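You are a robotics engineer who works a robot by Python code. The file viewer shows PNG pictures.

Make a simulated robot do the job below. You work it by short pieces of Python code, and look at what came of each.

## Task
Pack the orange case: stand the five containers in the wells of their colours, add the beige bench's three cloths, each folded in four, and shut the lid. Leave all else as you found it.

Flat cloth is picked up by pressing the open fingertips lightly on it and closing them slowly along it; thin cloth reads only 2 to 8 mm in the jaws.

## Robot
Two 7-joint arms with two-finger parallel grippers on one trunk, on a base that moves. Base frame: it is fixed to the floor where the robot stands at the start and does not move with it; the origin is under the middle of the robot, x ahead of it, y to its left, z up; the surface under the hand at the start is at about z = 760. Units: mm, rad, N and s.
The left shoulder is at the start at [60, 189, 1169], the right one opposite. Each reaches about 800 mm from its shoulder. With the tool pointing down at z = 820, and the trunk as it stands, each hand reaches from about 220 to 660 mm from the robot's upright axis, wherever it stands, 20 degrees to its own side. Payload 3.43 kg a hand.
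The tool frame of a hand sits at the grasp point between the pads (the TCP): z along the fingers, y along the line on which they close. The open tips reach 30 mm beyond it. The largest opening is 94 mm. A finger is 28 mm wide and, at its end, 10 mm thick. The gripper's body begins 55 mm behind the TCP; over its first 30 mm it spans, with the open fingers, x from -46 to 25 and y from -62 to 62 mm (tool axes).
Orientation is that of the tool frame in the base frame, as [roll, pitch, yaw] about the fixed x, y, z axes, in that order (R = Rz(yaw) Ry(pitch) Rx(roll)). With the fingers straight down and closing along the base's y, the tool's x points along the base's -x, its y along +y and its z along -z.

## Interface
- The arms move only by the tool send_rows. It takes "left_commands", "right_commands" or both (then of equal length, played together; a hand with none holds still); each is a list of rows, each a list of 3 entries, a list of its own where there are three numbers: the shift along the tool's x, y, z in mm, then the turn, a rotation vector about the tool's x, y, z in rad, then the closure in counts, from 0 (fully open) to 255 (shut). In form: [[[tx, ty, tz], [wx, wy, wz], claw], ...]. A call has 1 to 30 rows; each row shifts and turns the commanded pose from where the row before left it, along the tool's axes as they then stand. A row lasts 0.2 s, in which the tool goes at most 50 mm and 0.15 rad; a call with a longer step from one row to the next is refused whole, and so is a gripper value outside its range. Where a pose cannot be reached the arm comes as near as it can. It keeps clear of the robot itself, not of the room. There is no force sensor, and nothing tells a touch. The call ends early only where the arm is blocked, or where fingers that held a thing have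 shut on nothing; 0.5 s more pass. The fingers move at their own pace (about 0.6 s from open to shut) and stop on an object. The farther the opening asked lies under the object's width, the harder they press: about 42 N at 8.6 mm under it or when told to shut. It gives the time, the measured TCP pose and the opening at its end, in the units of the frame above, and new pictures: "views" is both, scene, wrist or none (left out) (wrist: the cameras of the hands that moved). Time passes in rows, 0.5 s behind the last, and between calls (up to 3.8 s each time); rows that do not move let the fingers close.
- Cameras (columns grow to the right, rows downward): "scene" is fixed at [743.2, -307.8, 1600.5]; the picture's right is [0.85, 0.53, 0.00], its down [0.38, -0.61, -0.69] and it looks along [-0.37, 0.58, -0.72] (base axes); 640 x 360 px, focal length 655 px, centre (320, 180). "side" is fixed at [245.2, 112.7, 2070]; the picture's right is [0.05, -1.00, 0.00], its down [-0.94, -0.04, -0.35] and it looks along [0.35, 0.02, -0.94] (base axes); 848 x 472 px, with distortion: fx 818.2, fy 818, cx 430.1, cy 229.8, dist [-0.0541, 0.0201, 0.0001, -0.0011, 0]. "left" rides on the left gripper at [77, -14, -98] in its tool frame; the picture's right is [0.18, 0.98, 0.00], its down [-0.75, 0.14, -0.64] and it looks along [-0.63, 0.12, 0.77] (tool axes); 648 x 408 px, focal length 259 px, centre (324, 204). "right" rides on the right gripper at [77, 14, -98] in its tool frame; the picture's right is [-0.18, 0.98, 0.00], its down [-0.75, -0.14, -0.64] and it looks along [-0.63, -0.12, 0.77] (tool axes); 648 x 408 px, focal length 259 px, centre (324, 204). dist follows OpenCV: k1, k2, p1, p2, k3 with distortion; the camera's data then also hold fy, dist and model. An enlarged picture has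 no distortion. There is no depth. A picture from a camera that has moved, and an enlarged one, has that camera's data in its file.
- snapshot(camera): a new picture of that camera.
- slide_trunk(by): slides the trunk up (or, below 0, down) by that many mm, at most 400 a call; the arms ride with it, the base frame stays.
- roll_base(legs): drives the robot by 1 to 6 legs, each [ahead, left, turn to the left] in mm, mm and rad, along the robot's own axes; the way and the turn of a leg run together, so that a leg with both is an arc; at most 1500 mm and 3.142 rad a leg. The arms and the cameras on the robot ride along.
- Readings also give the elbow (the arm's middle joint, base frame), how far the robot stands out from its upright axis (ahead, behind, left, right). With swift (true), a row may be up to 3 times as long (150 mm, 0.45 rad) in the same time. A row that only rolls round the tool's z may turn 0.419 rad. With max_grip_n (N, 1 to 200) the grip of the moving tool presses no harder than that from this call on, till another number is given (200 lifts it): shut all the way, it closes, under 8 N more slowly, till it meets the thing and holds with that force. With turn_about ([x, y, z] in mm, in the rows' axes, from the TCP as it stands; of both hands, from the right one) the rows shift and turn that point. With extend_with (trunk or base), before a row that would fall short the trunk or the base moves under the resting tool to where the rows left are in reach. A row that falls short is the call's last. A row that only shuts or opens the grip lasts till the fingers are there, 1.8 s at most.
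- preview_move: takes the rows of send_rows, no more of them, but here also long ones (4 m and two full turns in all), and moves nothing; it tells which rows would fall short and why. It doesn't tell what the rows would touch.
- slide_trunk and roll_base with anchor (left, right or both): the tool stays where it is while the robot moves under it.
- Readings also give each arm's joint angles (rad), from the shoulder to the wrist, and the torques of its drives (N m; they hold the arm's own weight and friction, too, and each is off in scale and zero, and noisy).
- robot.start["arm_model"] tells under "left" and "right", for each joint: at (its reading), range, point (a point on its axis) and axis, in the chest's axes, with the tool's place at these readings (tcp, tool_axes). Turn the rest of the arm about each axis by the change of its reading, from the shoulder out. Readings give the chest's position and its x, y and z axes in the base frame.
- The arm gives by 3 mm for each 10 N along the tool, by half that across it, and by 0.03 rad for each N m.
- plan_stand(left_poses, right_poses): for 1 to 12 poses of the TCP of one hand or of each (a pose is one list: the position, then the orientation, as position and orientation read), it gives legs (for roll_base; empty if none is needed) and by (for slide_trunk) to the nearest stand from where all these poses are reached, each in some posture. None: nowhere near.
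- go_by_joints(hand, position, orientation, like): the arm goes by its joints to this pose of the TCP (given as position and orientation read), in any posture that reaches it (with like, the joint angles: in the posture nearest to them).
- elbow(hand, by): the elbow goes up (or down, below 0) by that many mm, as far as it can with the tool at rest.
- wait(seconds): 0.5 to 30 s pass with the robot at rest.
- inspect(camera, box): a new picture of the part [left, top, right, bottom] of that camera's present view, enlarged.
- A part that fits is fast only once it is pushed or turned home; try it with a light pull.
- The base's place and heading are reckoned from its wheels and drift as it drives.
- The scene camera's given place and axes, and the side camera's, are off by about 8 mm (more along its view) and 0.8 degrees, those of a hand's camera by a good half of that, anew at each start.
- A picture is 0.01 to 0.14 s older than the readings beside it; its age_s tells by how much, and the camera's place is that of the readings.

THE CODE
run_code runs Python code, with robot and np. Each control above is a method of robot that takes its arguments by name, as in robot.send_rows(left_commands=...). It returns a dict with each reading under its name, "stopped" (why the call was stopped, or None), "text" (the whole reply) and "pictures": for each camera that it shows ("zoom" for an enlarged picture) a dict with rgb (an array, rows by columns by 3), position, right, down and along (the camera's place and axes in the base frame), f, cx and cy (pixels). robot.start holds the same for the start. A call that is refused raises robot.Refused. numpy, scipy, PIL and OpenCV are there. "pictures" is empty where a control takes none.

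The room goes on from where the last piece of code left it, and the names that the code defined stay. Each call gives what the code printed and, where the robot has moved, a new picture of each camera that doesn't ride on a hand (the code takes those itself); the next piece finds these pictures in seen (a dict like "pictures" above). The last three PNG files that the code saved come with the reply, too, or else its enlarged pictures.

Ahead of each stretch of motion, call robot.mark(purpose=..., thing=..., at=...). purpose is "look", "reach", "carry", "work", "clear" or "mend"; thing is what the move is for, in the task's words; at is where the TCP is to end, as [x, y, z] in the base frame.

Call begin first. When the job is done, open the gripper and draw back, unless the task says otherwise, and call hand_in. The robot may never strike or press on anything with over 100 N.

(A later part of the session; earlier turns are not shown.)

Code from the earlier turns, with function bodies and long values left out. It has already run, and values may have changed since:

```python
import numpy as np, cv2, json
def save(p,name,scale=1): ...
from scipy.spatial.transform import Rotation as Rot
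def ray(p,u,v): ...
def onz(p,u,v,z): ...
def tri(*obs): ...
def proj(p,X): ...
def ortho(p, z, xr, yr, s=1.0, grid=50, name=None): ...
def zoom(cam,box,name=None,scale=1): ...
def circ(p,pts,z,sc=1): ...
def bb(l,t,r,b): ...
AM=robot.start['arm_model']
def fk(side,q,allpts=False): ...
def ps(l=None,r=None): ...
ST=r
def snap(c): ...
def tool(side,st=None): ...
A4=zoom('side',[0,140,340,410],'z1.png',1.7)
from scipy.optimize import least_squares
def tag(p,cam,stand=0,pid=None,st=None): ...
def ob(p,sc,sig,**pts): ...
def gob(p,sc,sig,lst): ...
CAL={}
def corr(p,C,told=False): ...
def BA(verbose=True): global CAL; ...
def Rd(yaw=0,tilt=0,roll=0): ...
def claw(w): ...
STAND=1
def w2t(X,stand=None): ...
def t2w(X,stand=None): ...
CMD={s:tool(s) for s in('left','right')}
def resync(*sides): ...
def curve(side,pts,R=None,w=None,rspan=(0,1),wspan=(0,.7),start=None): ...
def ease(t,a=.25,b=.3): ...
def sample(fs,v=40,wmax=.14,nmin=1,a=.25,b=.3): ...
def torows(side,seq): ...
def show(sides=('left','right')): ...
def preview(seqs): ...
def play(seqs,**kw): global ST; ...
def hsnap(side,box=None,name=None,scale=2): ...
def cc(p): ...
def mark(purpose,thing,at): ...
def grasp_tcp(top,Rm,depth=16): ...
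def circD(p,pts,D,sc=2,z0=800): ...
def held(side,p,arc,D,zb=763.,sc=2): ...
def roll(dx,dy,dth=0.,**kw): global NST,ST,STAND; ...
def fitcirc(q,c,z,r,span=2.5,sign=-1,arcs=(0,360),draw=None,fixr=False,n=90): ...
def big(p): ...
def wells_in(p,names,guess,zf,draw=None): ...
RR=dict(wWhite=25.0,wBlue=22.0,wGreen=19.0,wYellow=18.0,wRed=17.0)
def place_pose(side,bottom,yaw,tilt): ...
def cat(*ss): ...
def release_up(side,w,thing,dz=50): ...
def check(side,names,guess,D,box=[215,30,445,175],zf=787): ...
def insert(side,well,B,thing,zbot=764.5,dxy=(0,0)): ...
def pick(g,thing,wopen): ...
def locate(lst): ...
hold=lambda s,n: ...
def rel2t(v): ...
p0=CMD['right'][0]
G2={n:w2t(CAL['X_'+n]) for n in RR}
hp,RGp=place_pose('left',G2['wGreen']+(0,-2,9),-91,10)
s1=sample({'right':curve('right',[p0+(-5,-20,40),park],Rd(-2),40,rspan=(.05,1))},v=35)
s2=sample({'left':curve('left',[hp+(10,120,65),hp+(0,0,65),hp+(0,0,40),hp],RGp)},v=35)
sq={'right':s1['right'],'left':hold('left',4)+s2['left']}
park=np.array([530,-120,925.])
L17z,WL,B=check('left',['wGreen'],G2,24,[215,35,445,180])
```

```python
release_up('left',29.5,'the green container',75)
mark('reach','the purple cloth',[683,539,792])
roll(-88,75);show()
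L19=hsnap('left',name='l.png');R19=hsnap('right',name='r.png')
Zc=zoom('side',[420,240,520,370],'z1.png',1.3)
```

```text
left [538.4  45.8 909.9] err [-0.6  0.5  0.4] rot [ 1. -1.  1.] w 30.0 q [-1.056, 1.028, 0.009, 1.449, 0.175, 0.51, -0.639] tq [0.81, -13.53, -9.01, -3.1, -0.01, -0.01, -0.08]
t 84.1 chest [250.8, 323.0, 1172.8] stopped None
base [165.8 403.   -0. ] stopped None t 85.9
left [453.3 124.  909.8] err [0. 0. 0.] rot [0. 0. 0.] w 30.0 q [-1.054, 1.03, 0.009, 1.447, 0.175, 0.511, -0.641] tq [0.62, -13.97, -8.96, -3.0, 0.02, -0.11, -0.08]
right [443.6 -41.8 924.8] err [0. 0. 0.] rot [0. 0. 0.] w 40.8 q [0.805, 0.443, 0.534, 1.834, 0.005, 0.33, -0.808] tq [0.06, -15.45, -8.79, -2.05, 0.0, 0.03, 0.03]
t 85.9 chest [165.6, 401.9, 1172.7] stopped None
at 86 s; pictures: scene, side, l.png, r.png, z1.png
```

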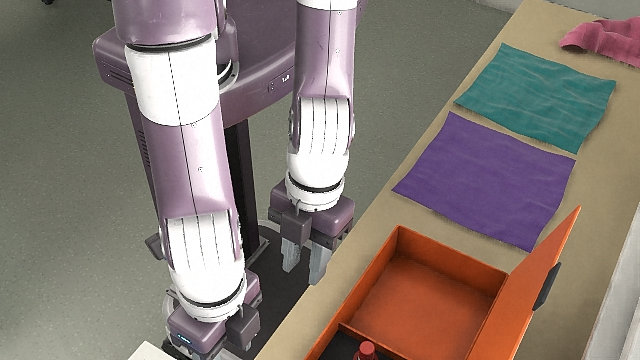

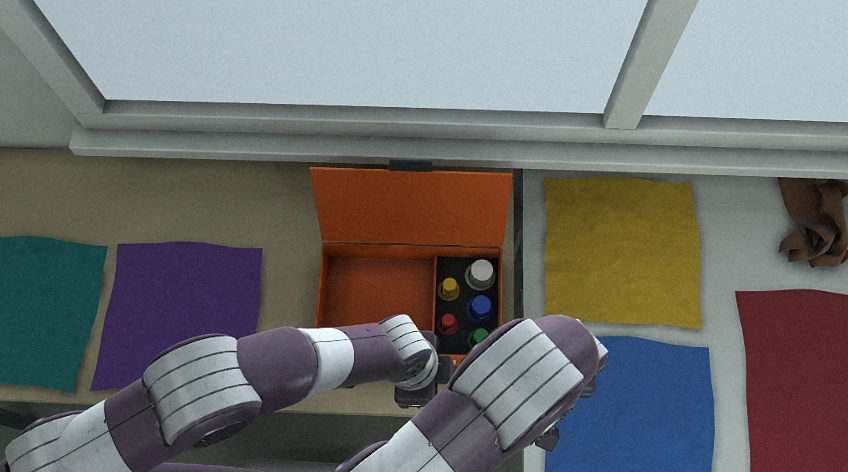

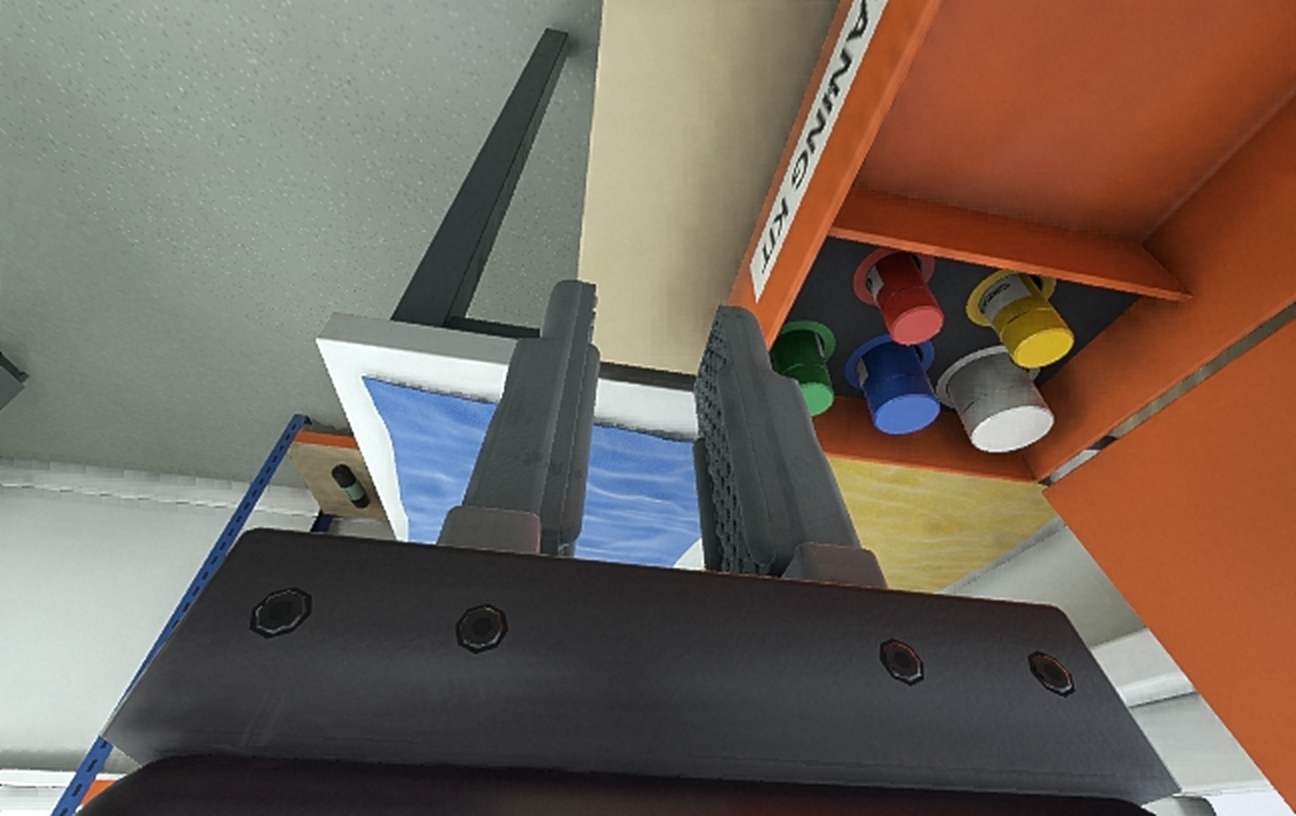

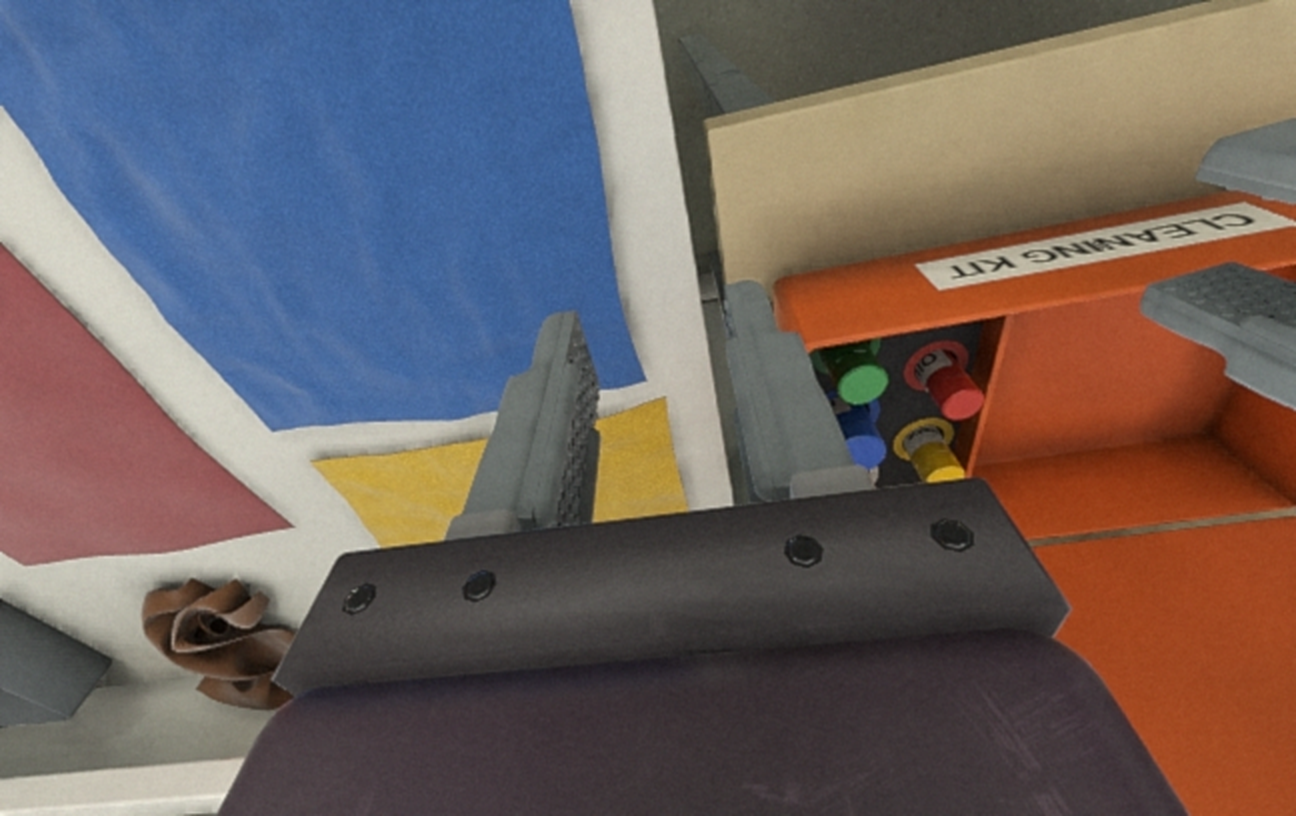

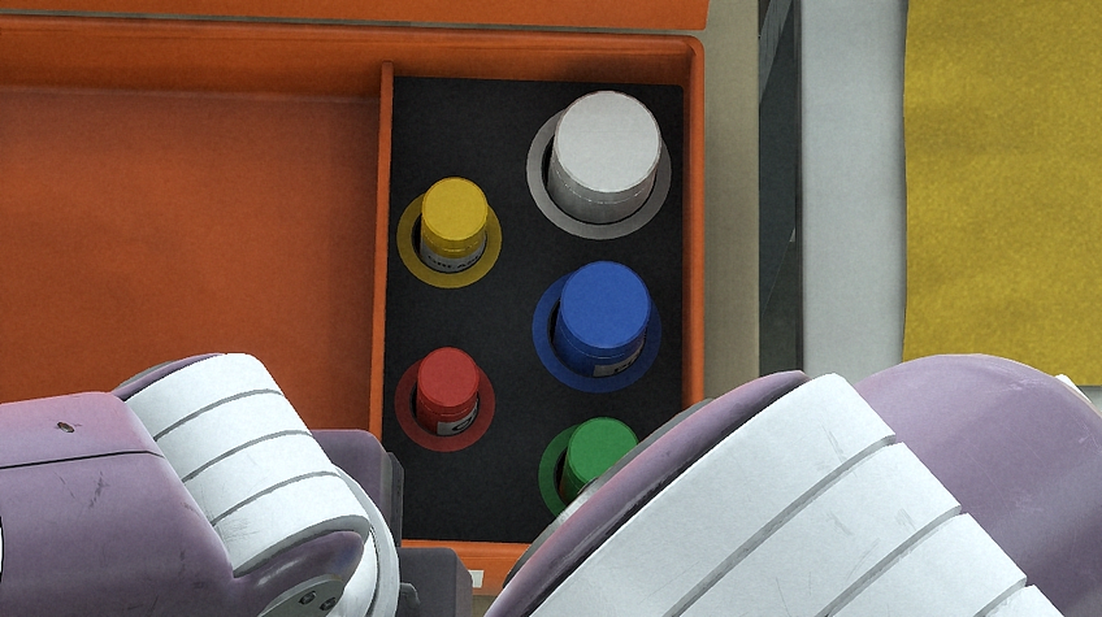

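```python
locate([(R19,2,'bNR',708,130),(R19,2,'yNL',666,397),(R19,2,'blFL',646,381),(L19,2,'lidHR',1043,491),(L19,2,'divF',1191,298)])
def cmask(im,col):
    h=cv2.cvtColor(im,cv2.COLOR_RGB2HSV).astype(int);H,S,V=h[...,0],h[...,1],h[...,2]
    m={'purple':(H>122)&(H<145)&(S>85),'teal':(H>78)&(H<100)&(S>70),'pink':((H>155)&(H<178))&(S>85)}[col]&(V>25)
    m=cv2.morphologyEx(m.astype(np.uint8),cv2.MORPH_OPEN,np.ones((3,3)));return m
def outline(q,col,z=763):
    m=cmask(q['rgb'],col);cs,_=cv2.findContours(m,cv2.RETR_EXTERNAL,cv2.CHAIN_APPROX_NONE);c=max(cs,key=cv2.contourArea)[:,0]+.5
    return np.array([onz(q,u,v,z) for u,v in c[::2]])
O=outline(corr(A4,CAL),'purple');m=abs(O[:,1]-539)<18
xn=O[m&(O[:,0]<550),0].mean();xf=O[m&(O[:,0]>550),0].mean();print(xn,xf)
for x in (460,520,570,620,685):
    m=abs(O[:,0]-x)<5;print(x,O[m,1].min().round(1),O[m,1].max().round(1))
yaw=-np.degrees(CAL['st_%s'%STAND][2]);RP=Rd(yaw)
pn=w2t([xn+15,539,793]);pf=w2t([xf-15,539,793]);print(pn,pf)
sq=sample({'right':curve('right',[(455,300,915),pn+(0,-30,75),pn+(0,0,45)],RP,40),'left':curve('left',[(540,400,915),pf+(-20,-10,80),pf+(0,0,45)],RP,40,rspan=(.1,1))},v=42)
sq['right']=hold('right',3)+sq['right']
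print([int(np.linalg.norm((sq['left'][min(i,len(sq['left'])-1)][0]-sq['right'][i][0])[:2])) for i in range(len(sq['right']))])
n=len(sq['right']);sq['left']+=[sq['left'][-1]]*(n-len(sq['left']))
preview({k:sq[k]+[(p,RP,40),(p+(0,0,140),RP,40)] for k,p in (('right',pn),('left',pf))})
```

```text
stand 5 [ 2.4 -6.5] 0.0234 res [-0.1  0.3 -0.5 -1.   0.3 -0.2  0.3  1.6  0.1 -0.6] true base [168.2 396.5   0. ] -0.014630634220137939
452.3628825080344 703.171522599985
460 415.6 662.1
520 413.6 660.0
570 408.5 660.0
620 409.5 656.3
685 414.2 660.9
[468.2 538.4 793. ] [689.  533.3 793. ]
[175, 191, 216, 237, 252, 258, 256, 250, 246, 242, 240, 239, 240, 243, 241, 235, 228, 224, 221, 220, 220]
23 rows: every row is in reach
at 86 s; pictures: scene, side
```

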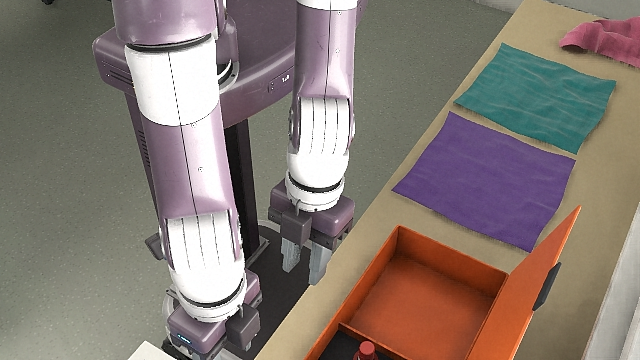

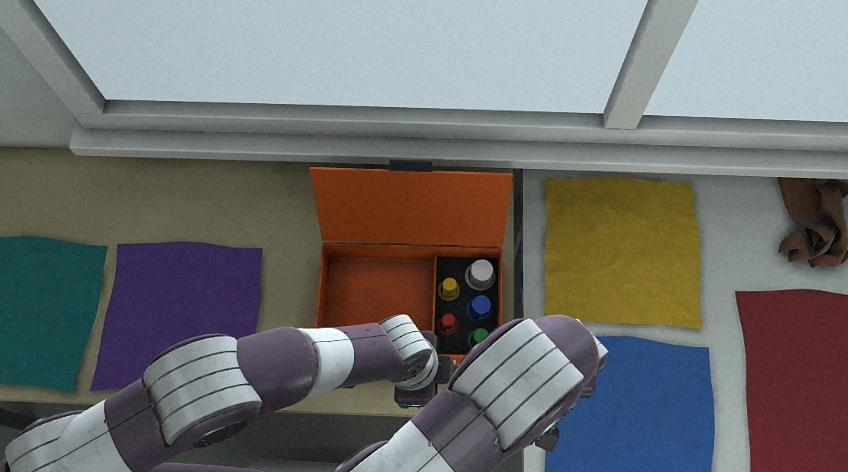

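```python
mark('reach','the purple cloth',pf);play(sq)
L20=hsnap('left',name='l.png');R20=hsnap('right',name='r.png')
for p in (L20,R20):
    O=outline(cc(p),'purple',763);t=p['tool'][0];m=(abs(O[:,1]-t[1])<12)&(abs(O[:,0]-t[0])<40);print(p['cam'],O[m].mean(0) if m.any() else None)
```

```text
right [467.7 539.1 838.2] err [-0.5  0.7  0.2] rot [-1.6 -1.  -1.2] w 40.8 q [-0.956, 0.735, 0.686, 1.307, -0.009, 0.412, 0.949] tq [0.06, -19.43, -9.51, -2.46, 0.02, 0.0, -0.01]
left [689.4 533.1 837.1] err [ 0.4 -0.2 -0.9] rot [-1.7 -3.   0.8] w 39.0 q [-0.087, 1.187, -0.07, 1.552, 0.002, 0.468, 0.103] tq [0.56, -13.65, -8.11, -2.54, -0.04, 0.08, -0.07]
t 91.5 chest [166.3, 405.7, 1170.5] stopped None
left [705.7 533.3 763. ]
right [450.6 539.3 763. ]
at 91 s; pictures: scene, side, l.png, r.png
```

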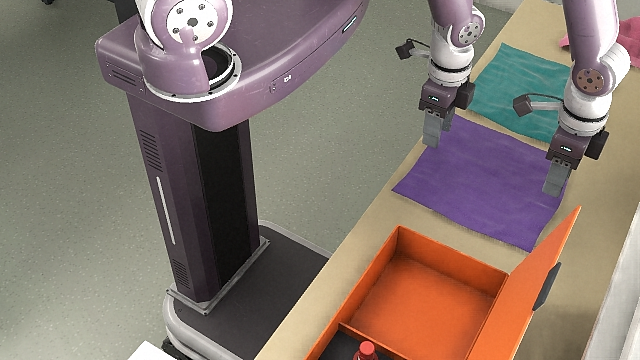

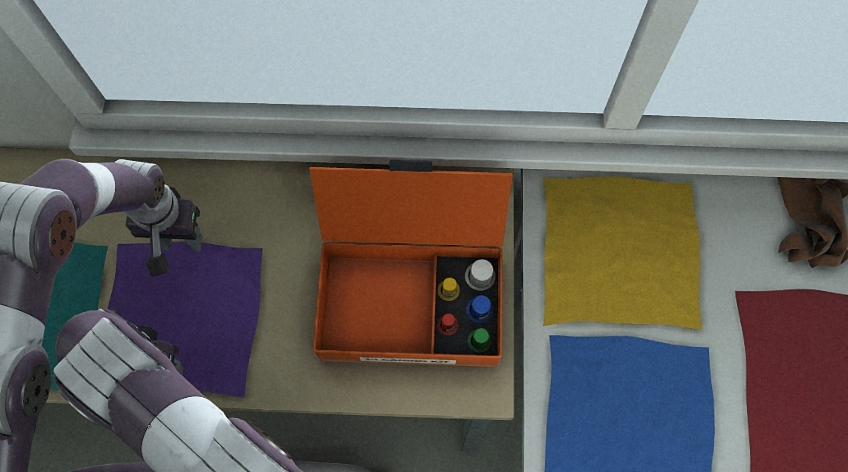

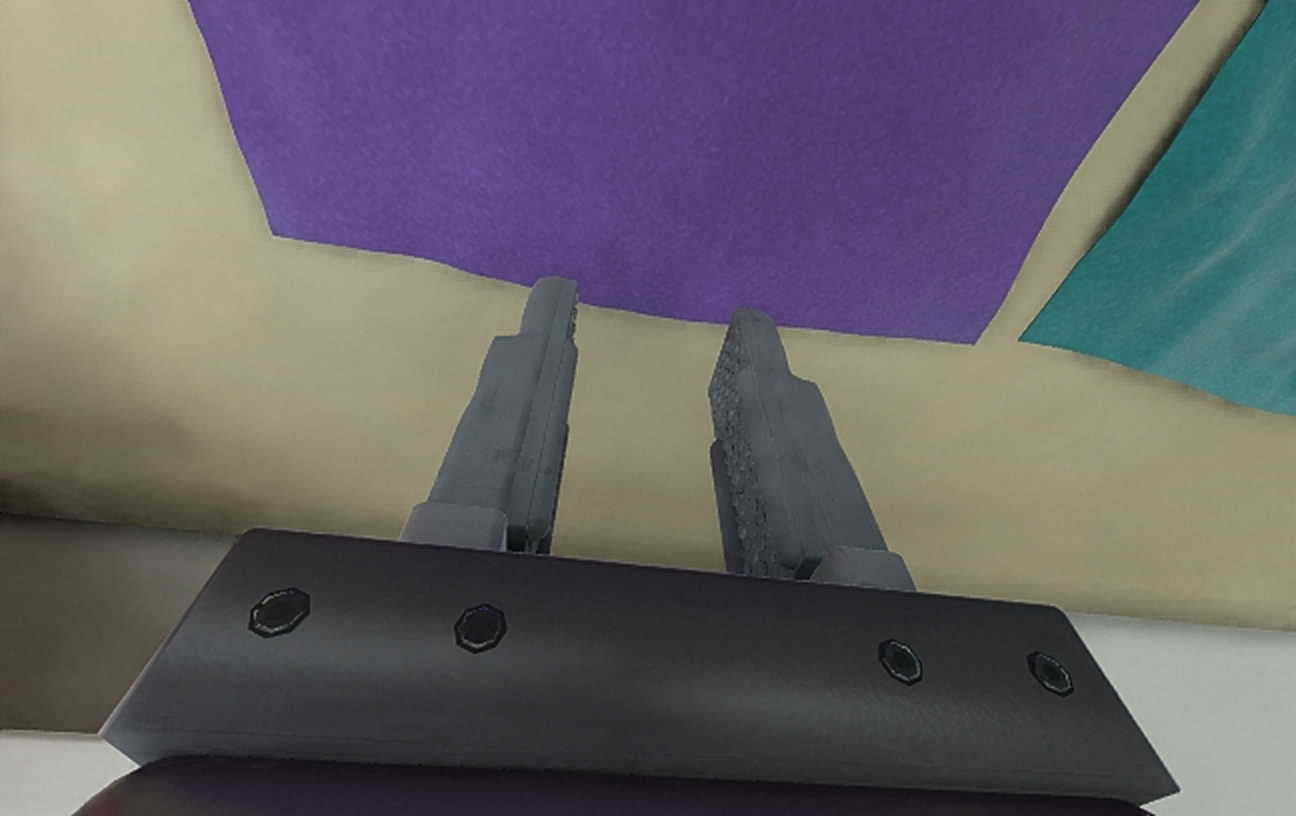

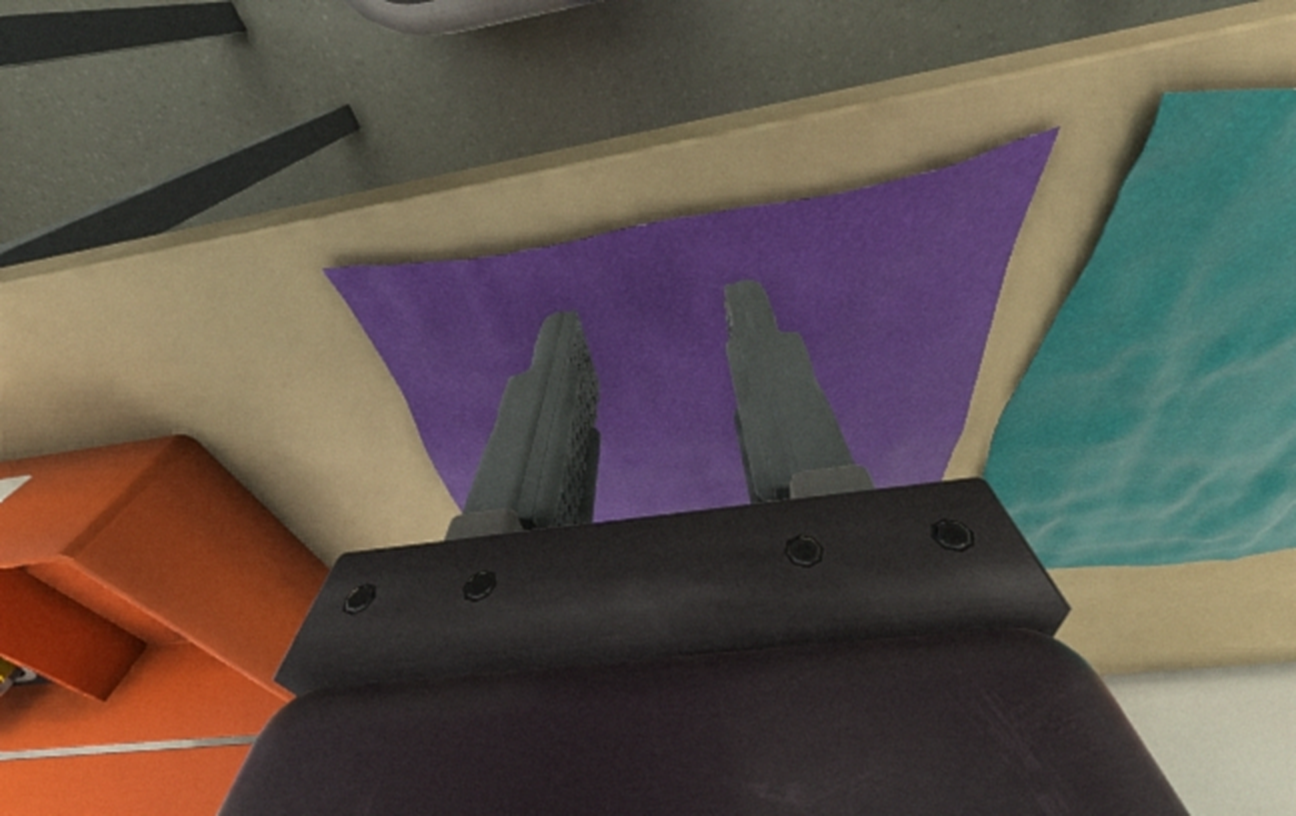

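```python
def edge(p,a,b,Lk,sc=2):
    q=cc(p);A=onz(q,a[0]/sc,a[1]/sc,763);B=onz(q,b[0]/sc,b[1]/sc,763);k=Lk/np.linalg.norm(A-B);o=q['position']
    print(p['cam'],A,B,'len',np.linalg.norm(A-B).round(1),'->z',(o+(A-o)*k)[2].round(1),'mid',(A+B)/2);return A,B
edge(L20,(272,236),(976,345),248.5);edge(R20,(324,269),(1059,127),248.4)
ob(L20,2,1.5,pFR=(272,236),pFL=(976,345),tFR=(1019,341));ob(R20,2,1.5,pNR=(324,269),pNL=(1059,127),tNR=(1164,93))
ob(R19,2,2,bNR=(708,130),yNL=(666,397),blFL=(646,381));ob(L19,2,2,lidHR=(1043,491),divF=(1191,298))
BA()
```

```text
left [697.3 413.4 763. ] [700.2 658.5 763. ] len 245.1 ->z 760.8 mid [698.7 535.9 763. ]
right [441.7 420.7 763. ] [446.4 669.  763. ] len 248.4 ->z 763.0 mid [444.1 544.9 763. ]
rms 0.42891072958372056 grip [ 0.  -0.1 -0.6  0.6  0.2 -0.2 -0.4  0.9  0.7 -0.7  0.6 -0.   0.4  1.   0.2 -2.2  0.  -0.   0.1 -0.4  0.1 -0.  -0.  -0.  -0.5 -0.3 -0.4 -0.  -0.2
  0.6 -0.2  0.3]
bad k1 left L0 0 [-2.1  1.4]
cam_scene [-1.5  6.  -5.9  1.8  1.6 -0.9]; cam_side [ 6.2  1.4  5.   0.6 -0.   3.2]; cam_left [-1.5  4.6  5.4 -1.2 -4.2  8.9]; cam_right [-1.3 -2.2 -3.3 -1.8 -2.2 -7.7]; g_tip [13.9 48.  29.9]; g_s1 [ 24.7  39.5 -64.2]; g_s2 [ 24.7  21.7 -64.2]; zb [759.9]; pid_L0 [ 1.8  1.1 -0.3 -2.2  2.  -0.9]; st_1 [-6.3 -9.6  9.6]; pid_R0 [-5.2 -0.2 -1.  -0.5 -0.5 -0.1]; pid_l9.0 [ 0.4  0.4  0.6  0.5  0.1 -0.8]; pid_r9.0 [-0.2 -0.3 -0.   2.  -1.4  1.4]; pid_r20.6 [-1.3  1.6  0.4 -0.5 -1.2  1.3]; st_2 [-3.6 -5.6 19.6]; pid_l20.6 [ 0.5 -0.3  0.1  0.5  1.1  0.3]; pid_l91.5 [ 0.4  0.3 -0.2 -1.7  0.2  0.5]; st_5 [ 3.1 -7.5 23.1]; pid_r91.5 [-0.8 -0.4  0.5  2.3 -1.7 -0.7]; pid_r85.9 [ 0.2  0.3  0.  -0.3  0.4 -0.7]; pid_l85.9 [ 0.   0.1  0.4 -0.1  0.9 -0.1]; X_pFL [697.1 666.4 760.5]; X_tFR [692.9 682.6 759.5]; X_tFL [698.5 932.8 767.2]; X_blue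 [721.2 666.4 815.8]; X_white [808.7 855.  815.6]; X_red [740.  972.3 814.6]; X_yellow [ 779.  1067.2  814.5]; X_k1 [ 759.7 1012.2  763.4]; X_bFL [ 868.1 1174.7  759.9]; X_k3 [ 581.1 1095.6  764.9]; X_k4 [ 635.7 1010.9  765.1]; X_pFR [699.4 416.4 761. ]; X_lidHL [692.8 304.9 832.7]; X_divF [687.7 122.2 803.3]; X_pNL [445.6 666.8 761.8]; X_pNR [447.  416.9 761.7]; X_tNR [441.  693.1 763.3]; X_lidTL [ 738.9  305.7 1006.3]; X_labL [512.3 234.2 801.3]; X_lidTR [ 741.3   15.5 1007. ]; X_bNR [433.8 -11.7 759.8]; X_yNL [585.5 -59.2 759.5]; X_blFL [568.7 -68.7 762. ]; X_lidHR [695.   15.1 832. ]; X_tNL [448.5 941.5 762.9]; X_wRed [572.1  98.1 787.9]; X_wWhite [657.3  47.4 786.2]; X_wBlue [599.8  47.  787.1]; X_wGreen [548.6  46.6 787.4]; X_wYellow [630.5  98.5 786.8];
at 91 s; pictures: none, as the robot has not moved
```

```python
pn=np.array([465.5,544,791.]);pf=np.array([692,535.6,790.5])
def touch(g,w,thing,Rs=None):
    mark('reach',thing,list(g.values())[0])
    sq=sample({s:curve(s,[p+(0,0,20),p+(0,0,4)],(Rs or {}).get(s),w,rspan=(0,.6)) for s,p in g.items()},v=16,b=.4)
    for s,p in g.items(): sq[s]+=[(p+(0,0,dz),sq[s][-1][1],w) for dz in(2,.7,0)]
    play(sq)
touch({'right':pn,'left':pf},40,'the purple cloth')
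L21=hsnap('left',[220,100,440,230],'l.png');R21=hsnap('right',[220,100,440,230],'r.png')
```

```text
STOPPED time_s: 92.7
left_position: [689.7, 536.3, 826.1]
left_orientation: [-3.138, -0.003, 3.122]
left_grip_width: 39.0
left_joint angles: [-0.08, 1.216, -0.065, 1.525, 0.005, 0.464, 0.096]
left_joint torques: [-0.06, -13.84, -8.32, -2.48, -0.08, 0.15, -0.06]
left_elbow: [537.1, 554.2, 1258.8]
right_position: [468.7, 541.4, 829.4]
right_orientation: [-3.14, 0.002, 3.114]
right_grip_width: 40.8
right_joint angles: [-0.958, 0.768, 0.682, 1.283, -0.007, 0.407, 0.955]
right_joint torques: [-1.34, -19.22, -10.25, -2.79, 0.04, 0.01, -0.03]
right_elbow: [382.1, 429.9, 1269.9]
left joints allow a turn about the tool's z of: [2.967, -2.793]
right joints allow a turn about the tool's z of: [1.92, -3.84]
trunk travel left (down, up): [-743.0, 247.0]
robot x, y, heading: [165.9, 403.0, -0.038]
stands out: [560.0, 250.0, 260.0, 280.0]
chest position: [166.3, 405.8, 1170.5]
chest axes: [[0.9992, -0.0394, -0.0018], [0.0394, 0.9992, -0.001], [0.0019, 0.0009, 1.0]]
stopped in row 3 (right hand): the arm was blocked; the commanded pose is now the measured one
right [468.7 541.4 829.4] err [ 3.2 -2.6 38.4] rot [-1.6 -2.  -4.2] w 40.8 q [-0.958, 0.768, 0.682, 1.283, -0.007, 0.407, 0.955] tq [-1.34, -19.22, -10.25, -2.79, 0.04, 0.01, -0.03]
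left [689.7 536.3 826.1] err [-2.3  0.7 35.6] rot [-3.5  3.1  3.8] w 39.0 q [-0.08, 1.216, -0.065, 1.525, 0.005, 0.464, 0.096] tq [-0.06, -13.84, -8.32, -2.48, -0.08, 0.15, -0.06]
t 92.7 chest [166.3, 405.8, 1170.5] stopped stopped in row 3 (right hand): the arm was blocked; the commanded pose is now the measured one
Traceback (most recent call last):
  File "code49", line 8, in <module>
    touch({'right':pn,'left':pf},40,'the purple cloth')
    ~~~~~^^^^^^^^^^^^^^^^^^^^^^^^^^^^^^^^^^^^^^^^^^^^^^
  File "code49", line 7, in touch
    play(sq)
    ~~~~^^^^
  File "code15", line 64, in play
    print('STOPPED',ST['text']);show(seqs.keys());raise RuntimeError('stopped')
                                                  ^^^^^^^^^^^^^^^^^^^^^^^^^^^^^
RuntimeError: stopped
at 93 s; pictures: scene, side
```

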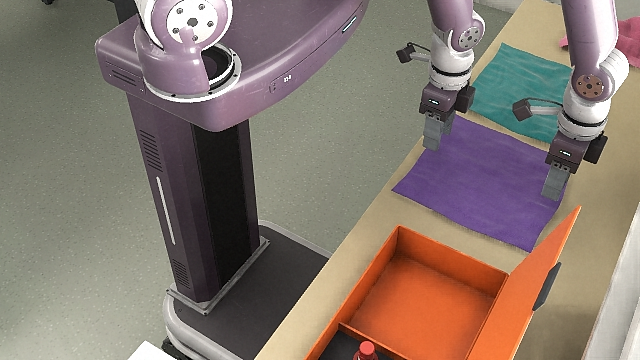

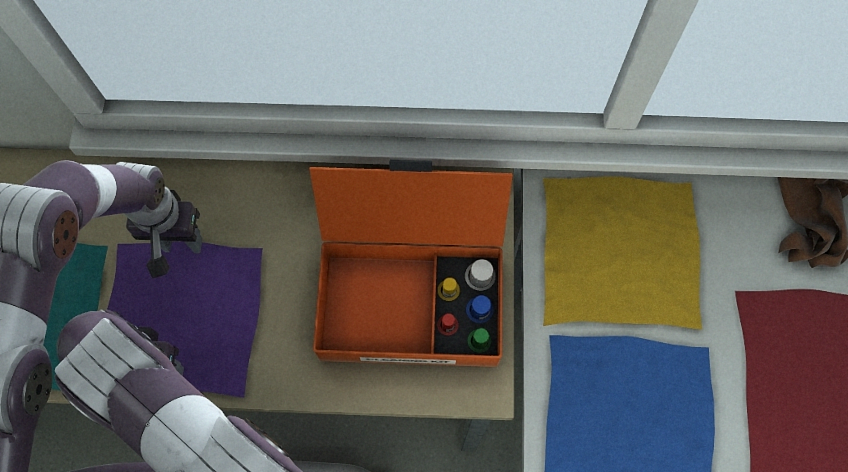

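```python
resync()
def armpts(side,q=None):
    T,pts=fk(side,ST[side+'_joint angles'] if q is None else q,True)
    A=np.array(ST['chest axes']).T;c=np.array(ST['chest position'])
    return np.array([c+A@p for p in pts+[T[:3,3]]])
def segd(P,Q):
    f=lambda P:np.concatenate([np.linspace(P[i],P[i+1],20) for i in range(len(P)-1)])
    a,b=f(P),f(Q);d=np.linalg.norm(a[:,None]-b[None],axis=2);i,j=np.unravel_index(d.argmin(),d.shape);return d.min(),a[i],b[j]
PL,PR=armpts('left'),armpts('right');print(PL);print(PR);print(segd(PL,PR))
z=zoom('side',[0,240,260,472],'z1.png',1.5);z=zoom('scene',[300,0,640,200],'z2.png',2)
```

```text
[[ 232.7  591.6 1070.7]
 [ 232.8  591.7 1170.7]
 [ 380.7  574.  1225.7]
 [ 538.7  555.1 1258.6]
 [ 608.   546.7 1196.7]
 [ 689.8  536.9 1032.3]
 [ 689.8  536.7  962.3]
 [ 689.8  536.2  827.3]]
[[ 217.8  214.3 1071. ]
 [ 217.9  214.4 1171. ]
 [ 285.   302.1 1285.1]
 [ 383.1  430.6 1269.6]
 [ 423.2  483.2 1203.9]
 [ 467.4  541.2 1034.9]
 [ 467.5  541.1  964.9]
 [ 467.8  540.9  829.9]]
(np.float64(91.06806116127386), array([ 430.6,  568. , 1236.1]), array([ 423.2,  483.2, 1203.9]))
at 93 s; pictures: z1.png, z2.png
```

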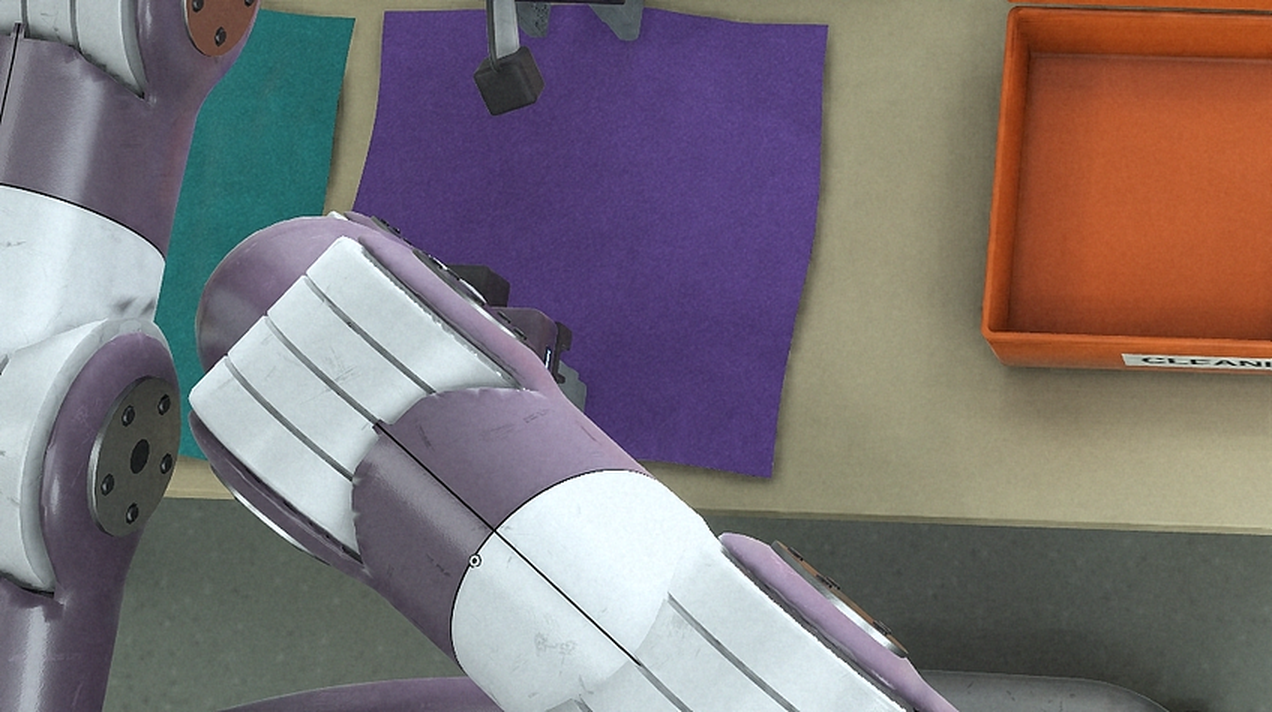

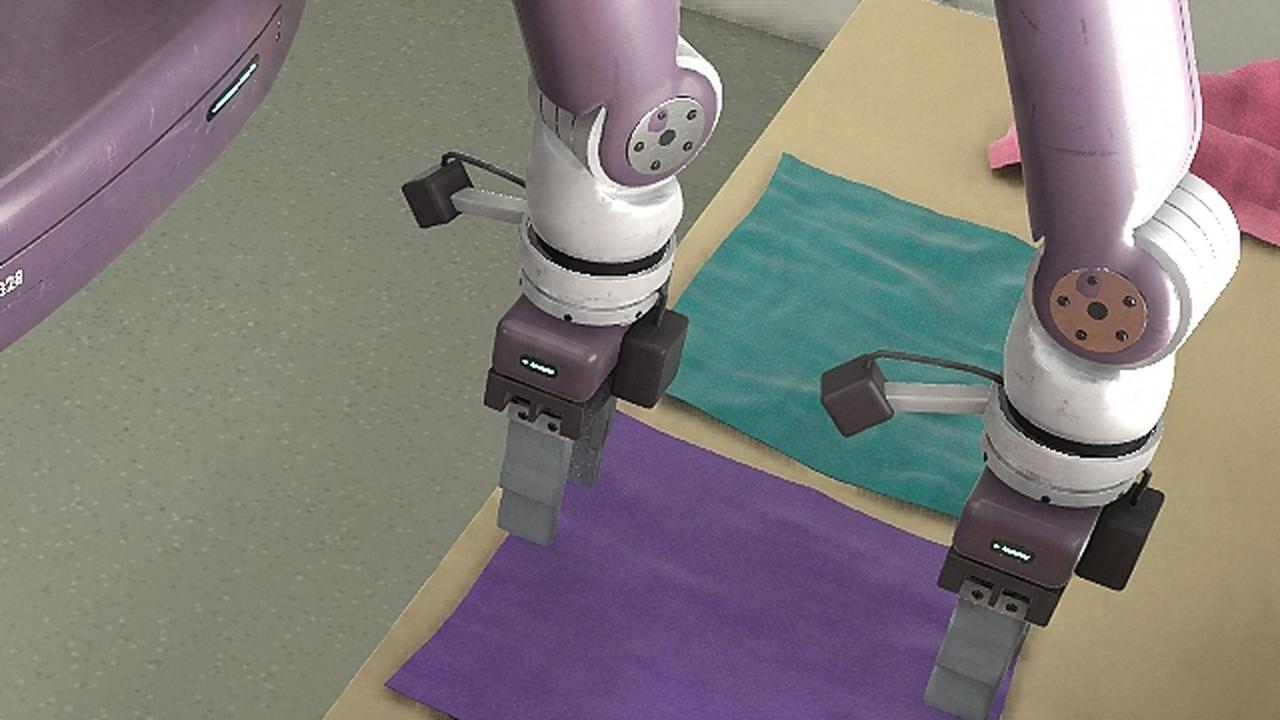

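```python
def chest(shift=(0,0,0),dth=0):
    A=Rot.from_rotvec([0,0,dth]).as_matrix()@np.array(ST['chest axes']).T;return np.array(ST['chest position'])+shift,A
def ik(side,p,Rm,ch,q0=None):
    c,A=ch;q0=np.array(ST[side+'_joint angles'] if q0 is None else q0);rg=np.array(AM[side]['range'])
    pl=A.T@(p-c);Rl=A.T@Rm
    def res(q):
        T=fk(side,q);return np.r_[T[:3,3]-pl,300*Rot.from_matrix(Rl.T@T[:3,:3]).as_rotvec(),.6*(q-q0)]
    s=least_squares(res,np.clip(q0,rg[:,0]+1e-3,rg[:,1]-1e-3),bounds=(rg[:,0],rg[:,1]),max_nfev=40)
    T,pts=fk(side,s.x,True);return s.x,np.linalg.norm(s.fun[:6]),np.array([c+A@v for v in pts+[T[:3,3]]])
def gap(seqs,ch=None,step=1):
    ch=ch or chest();q={s:None for s in CMD};out=[];n=max(map(len,seqs.values()))
    for i in sorted(set(list(range(0,n,step))+[n-1])):
        P={};e=0
        for s in CMD:
            p,Rm=(seqs[s][min(i,len(seqs[s])-1)][:2] if s in seqs else CMD[s]);q[s],er,P[s]=ik(s,p,Rm,ch,q[s]);e=max(e,er)
        out.append((int(segd(P['left'][:7],P['right'][:7])[0]),)+((round(e),) if e>2 else ()))
    print('arm gap',' '.join('/'.join(map(str,o)) for o in out),'q',np.round(q['left'],2).tolist(),np.round(q['right'],2).tolist())
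for dy in (0,80,130,180):
    gap({'right':[(pn+d,RP,40) for d in [(0,0,38),(0,0,0),(0,0,140),(0,-60,0),(0,60,0)]],'left':[(pf+d,RP,40) for d in [(0,0,38),(0,0,0),(0,0,140),(0,-60,0),(0,60,0)]]},chest((0,dy,0)))
```

```text
arm gap 88 89 91 91 89 q [0.05, 1.31, -0.06, 1.46, -0.0, 0.43, -0.03] [-1.04, 1.05, 0.54, 1.03, -0.0, 0.53, 1.03]
arm gap 96 92 111 95 90 q [-0.12, 1.33, -0.07, 1.43, -0.0, 0.45, 0.14] [-0.94, 0.85, 0.71, 1.26, -0.0, 0.32, 0.92]
arm gap 101 94 121 99 92 q [-0.23, 1.36, -0.08, 1.37, -0.0, 0.5, 0.25] [-0.85, 0.75, 0.81, 1.37, -0.0, 0.21, 0.83]
arm gap 105 97 130 107 93 q [-0.33, 1.39, -0.08, 1.27, -0.0, 0.56, 0.34] [-0.74, 0.7, 0.85, 1.49, -0.0, 0.11, 0.73]
at 93 s; pictures: none, as the robot has not moved
```

```python
b0=np.array(ST['robot x, y, heading'])
def standch(x,y,h): return chest((x-b0[0],y-b0[1],0),h-b0[2])
def pinch2(c,yaw,half=48,tilt=10,z=765):
    out={}
    for s,sg in(('left',1),('right',-1)):
        Rm=Rd(yaw-90*sg,tilt);tip=np.r_[c[:2],z]+Rot.from_euler('z',yaw,degrees=True).apply([0,sg*half,0]);out[s]=(tip-30*Rm[:,2],Rm,40)
    return out
P2=pinch2([578,530],yaw)
for x,y,h in [(200,640,-.4),(220,700,-.5),(235,740,-.55),(240,700,-.65),(260,760,-.7)]:
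    print(x,y,h);D=[(0,0,38),(0,0,0),(0,0,140),(0,-60,0),(0,60,0)]
    gap({s:[(p+d,RP,40) for d in D]+[P2[s],(P2[s][0]+(0,0,150),P2[s][1],0)] for s,p in(('left',pf),('right',pn))},standch(x,y,h))
```

```text
200 640 -0.4
arm gap 142 138 164 146 129 153 153 q [-0.2, 0.71, -0.13, 2.37, -2.16, -0.18, 1.19] [-0.39, 0.7, 0.13, 1.85, -2.76, -0.49, 1.25]
220 700 -0.5
arm gap 159 154 182 162 145 153 153 q [-0.29, 0.72, -0.14, 2.36, -2.16, -0.15, 1.37] [-0.33, 0.67, 0.2, 1.78, -2.8, -0.54, 1.12]
235 740 -0.55
arm gap 166 160 191 170 150 153 153 q [-0.36, 0.73, -0.14, 2.31, -2.31, -0.15, 1.64] [-0.28, 0.7, 0.17, 1.78, -2.82, -0.56, 1.04]
240 700 -0.65
arm gap 168 165 189 174 143 153 153 q [-0.19, 0.66, -0.11, 2.51, -1.2, -0.13, 0.44] [-0.47, 0.75, 0.09, 1.8, -2.81, -0.55, 1.12]
260 760 -0.7
arm gap 179 174 202 183 162 153 153 q [-0.32, 0.71, -0.16, 2.43, -1.67, -0.09, 1.1] [-0.36, 0.71, 0.2, 1.71, -2.85, -0.61, 1.0]
at 93 s; pictures: none, as the robot has not moved
```

```python
def leg_to(x,y,h):
    bx,by,bh=ST['robot x, y, heading'];d=Rot.from_rotvec([0,0,-bh]).apply([x-bx,y-by,0])[:2];th=h-bh
    M=np.eye(2) if abs(th)<1e-4 else np.array([[np.sin(th),-(1-np.cos(th))],[1-np.cos(th),np.sin(th)]])/th
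    return (*np.linalg.solve(M,d),th)
def roll_to(x,y,h,**kw):
    # keeps the world correction consistent about the new base place
    s=CAL['st_%s'%STAND].copy();b0=np.r_[ST['robot x, y, heading'][:2],0]
    roll(*leg_to(x,y,h),**kw);b1=np.r_[ST['robot x, y, heading'][:2],0]
    s[:2]+=(Rot.from_rotvec([0,0,s[2]]).apply(b1-b0)-(b1-b0))[:2];CAL['st_%s'%STAND]=s
    print('heading',ST['robot x, y, heading'][2])
gap({s:[(p+d,RP,40) for d in D] for s,p in(('left',pf),('right',pn))},standch(185,655,-.48))
print(leg_to(185,655,-.48))
mark('mend','room between the arms at the purple cloth',CMD['left'][0])
roll_to(185,655,-.48,anchor='both');show()
L22=hsnap('left',name='l.png');R22=hsnap('right',name='r.png')
print(segd(armpts('left')[:7],armpts('right')[:7])[0])
```

```text
arm gap 151 147 168 156 137 q [-0.02, 1.22, 0.01, 1.63, -0.0, 0.28, 0.48] [-0.9, 0.74, 0.81, 1.43, -0.0, 0.17, 0.45]
(np.float64(-46.45501604088449), np.float64(250.5210236964413), -0.442)
base [184.7 656.2  -0.5] stopped None t 98.4
heading -0.494
left [689.1 530.6 825.6] err [0. 0. 0.] rot [0. 0. 0.] w 39.0 q [-0.14, 1.182, -0.035, 1.571, 0.003, 0.424, 0.6] tq [0.48, -13.8, -8.02, -2.06, -0.04, 0.0, -0.06]
right [467.2 538.5 830. ] err [0. 0. 0.] rot [0. 0. 0.] w 40.8 q [-0.728, 0.56, 0.846, 1.564, -0.005, 0.164, 0.278] tq [0.25, -16.64, -8.07, -1.27, 0.04, -0.04, -0.03]
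t 98.4 chest [185.6, 657.1, 1170.4] stopped None
152.07055867462947
at 98 s; pictures: scene, side, l.png, r.png
```

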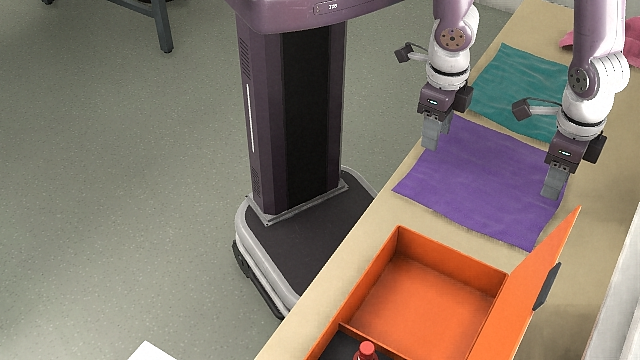

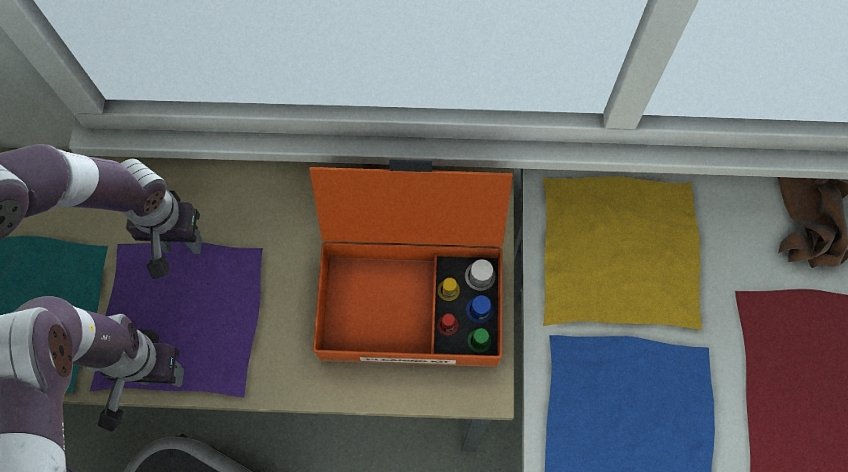

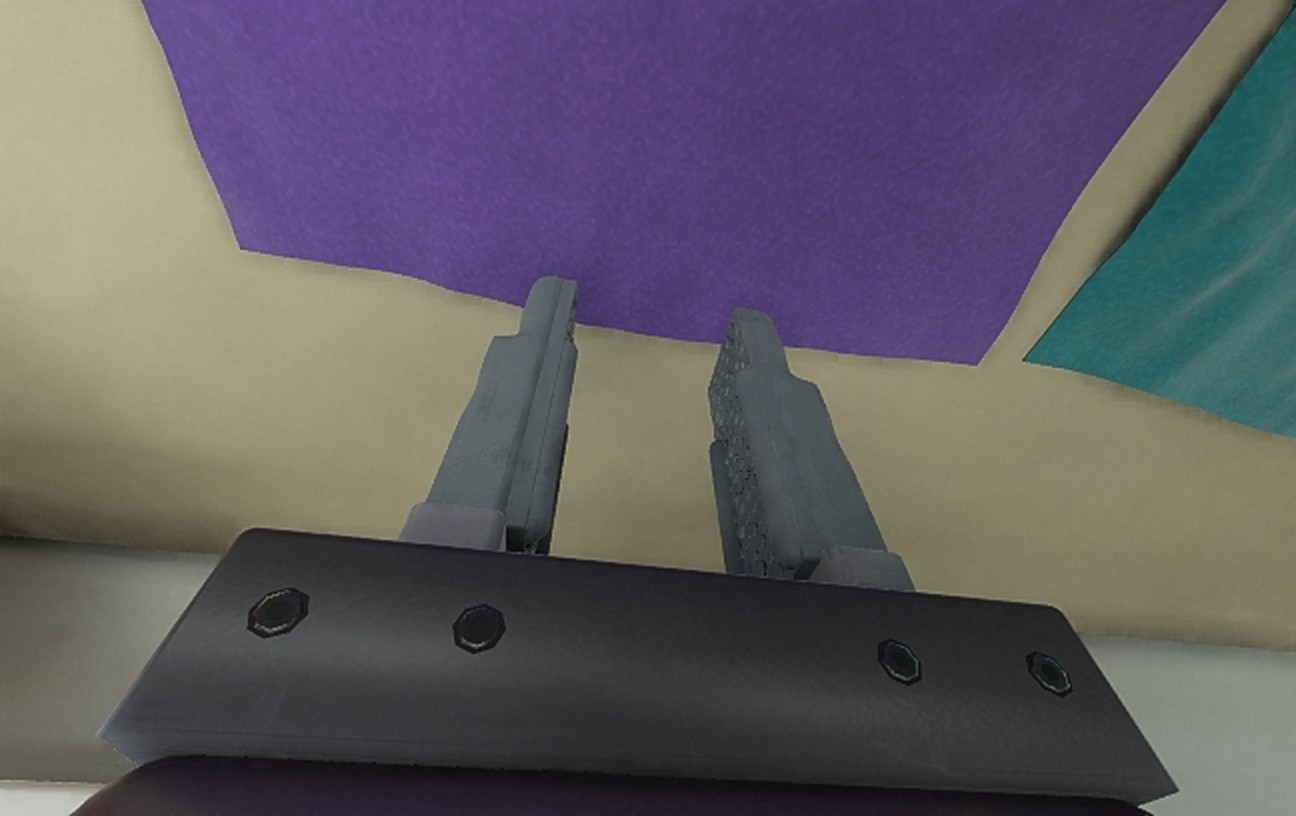

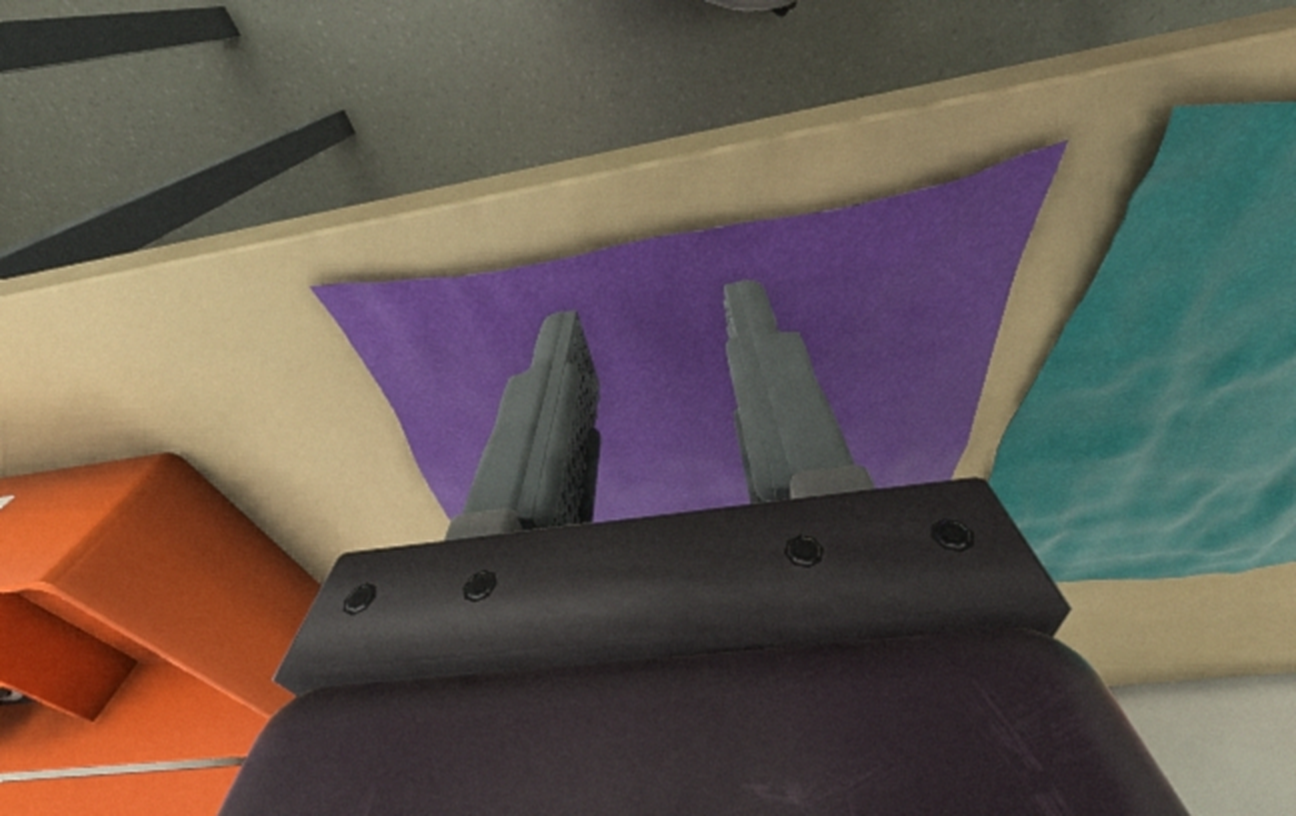

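```python
locate([(L22,2,'pFR',240,249),(L22,2,'pFL',978,365),(R22,2,'pNR',311,286),(R22,2,'pNL',1068,141)])
A,B=edge(L22,(240,249),(978,365),250);C,Dd=edge(R22,(311,286),(1068,141),249.9)
def edgex(p,col,y,z):
    O=outline(cc(p),col,z);t=p['tool'][0];m=(abs(O[:,1]-y)<12)&(abs(O[:,0]-t[0])<40);return O[m,0].mean()
yf=(A[1]+B[1])/2;yn=(C[1]+Dd[1])/2;xf=edgex(L22,'purple',yf,761);xn=edgex(R22,'purple',yn,762.5);print(xf,yf,xn,yn)
pn=np.array([xn+15,yn,791.]);pf=np.array([xf-15,yf,790.5])
touch({'right':pn,'left':pf},40,'the purple cloth',{'left':RP,'right':RP})
L23=hsnap('left',[220,100,440,230],'l.png');R23=hsnap('right',[220,100,440,230],'r.png')
```

```text
stand 6 [ -5.1 -12. ] 0.0416 res [ 0.2 -2.8  3.1  0.1  1.1  0.  -2.2  2.6] true base [179.6 644.2   0. ] -0.45243423802140226
left [695.4 407.8 763. ] [701.5 652.3 763. ] len 244.6 ->z 759.7 mid [698.4 530.  763. ]
right [441.8 418.3 763. ] [449.7 667.8 763. ] len 249.5 ->z 762.8 mid [445.7 543.  763. ]
707.0642794449703 530.0251574749403 452.7258874397131 543.0426852557619
right [468.1 543.3 791. ] err [0.4 0.3 0. ] rot [ 1.6 -0.  -1.2] w 39.9 q [-0.74, 0.695, 0.857, 1.464, 0.0, 0.122, 0.271] tq [0.13, -16.33, -7.7, -1.24, 0.05, -0.07, -0.03]
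left [692.  530.2 790.8] err [-0.1  0.2  0.3] rot [-0.5  4.  -5.2] w 39.0 q [-0.136, 1.279, -0.024, 1.485, 0.003, 0.401, 0.597] tq [0.46, -13.74, -8.19, -2.01, -0.02, 0.07, -0.06]
t 100.1 chest [185.4, 657.2, 1170.4] stopped None
at 100 s; pictures: scene, side, l.png, r.png
```

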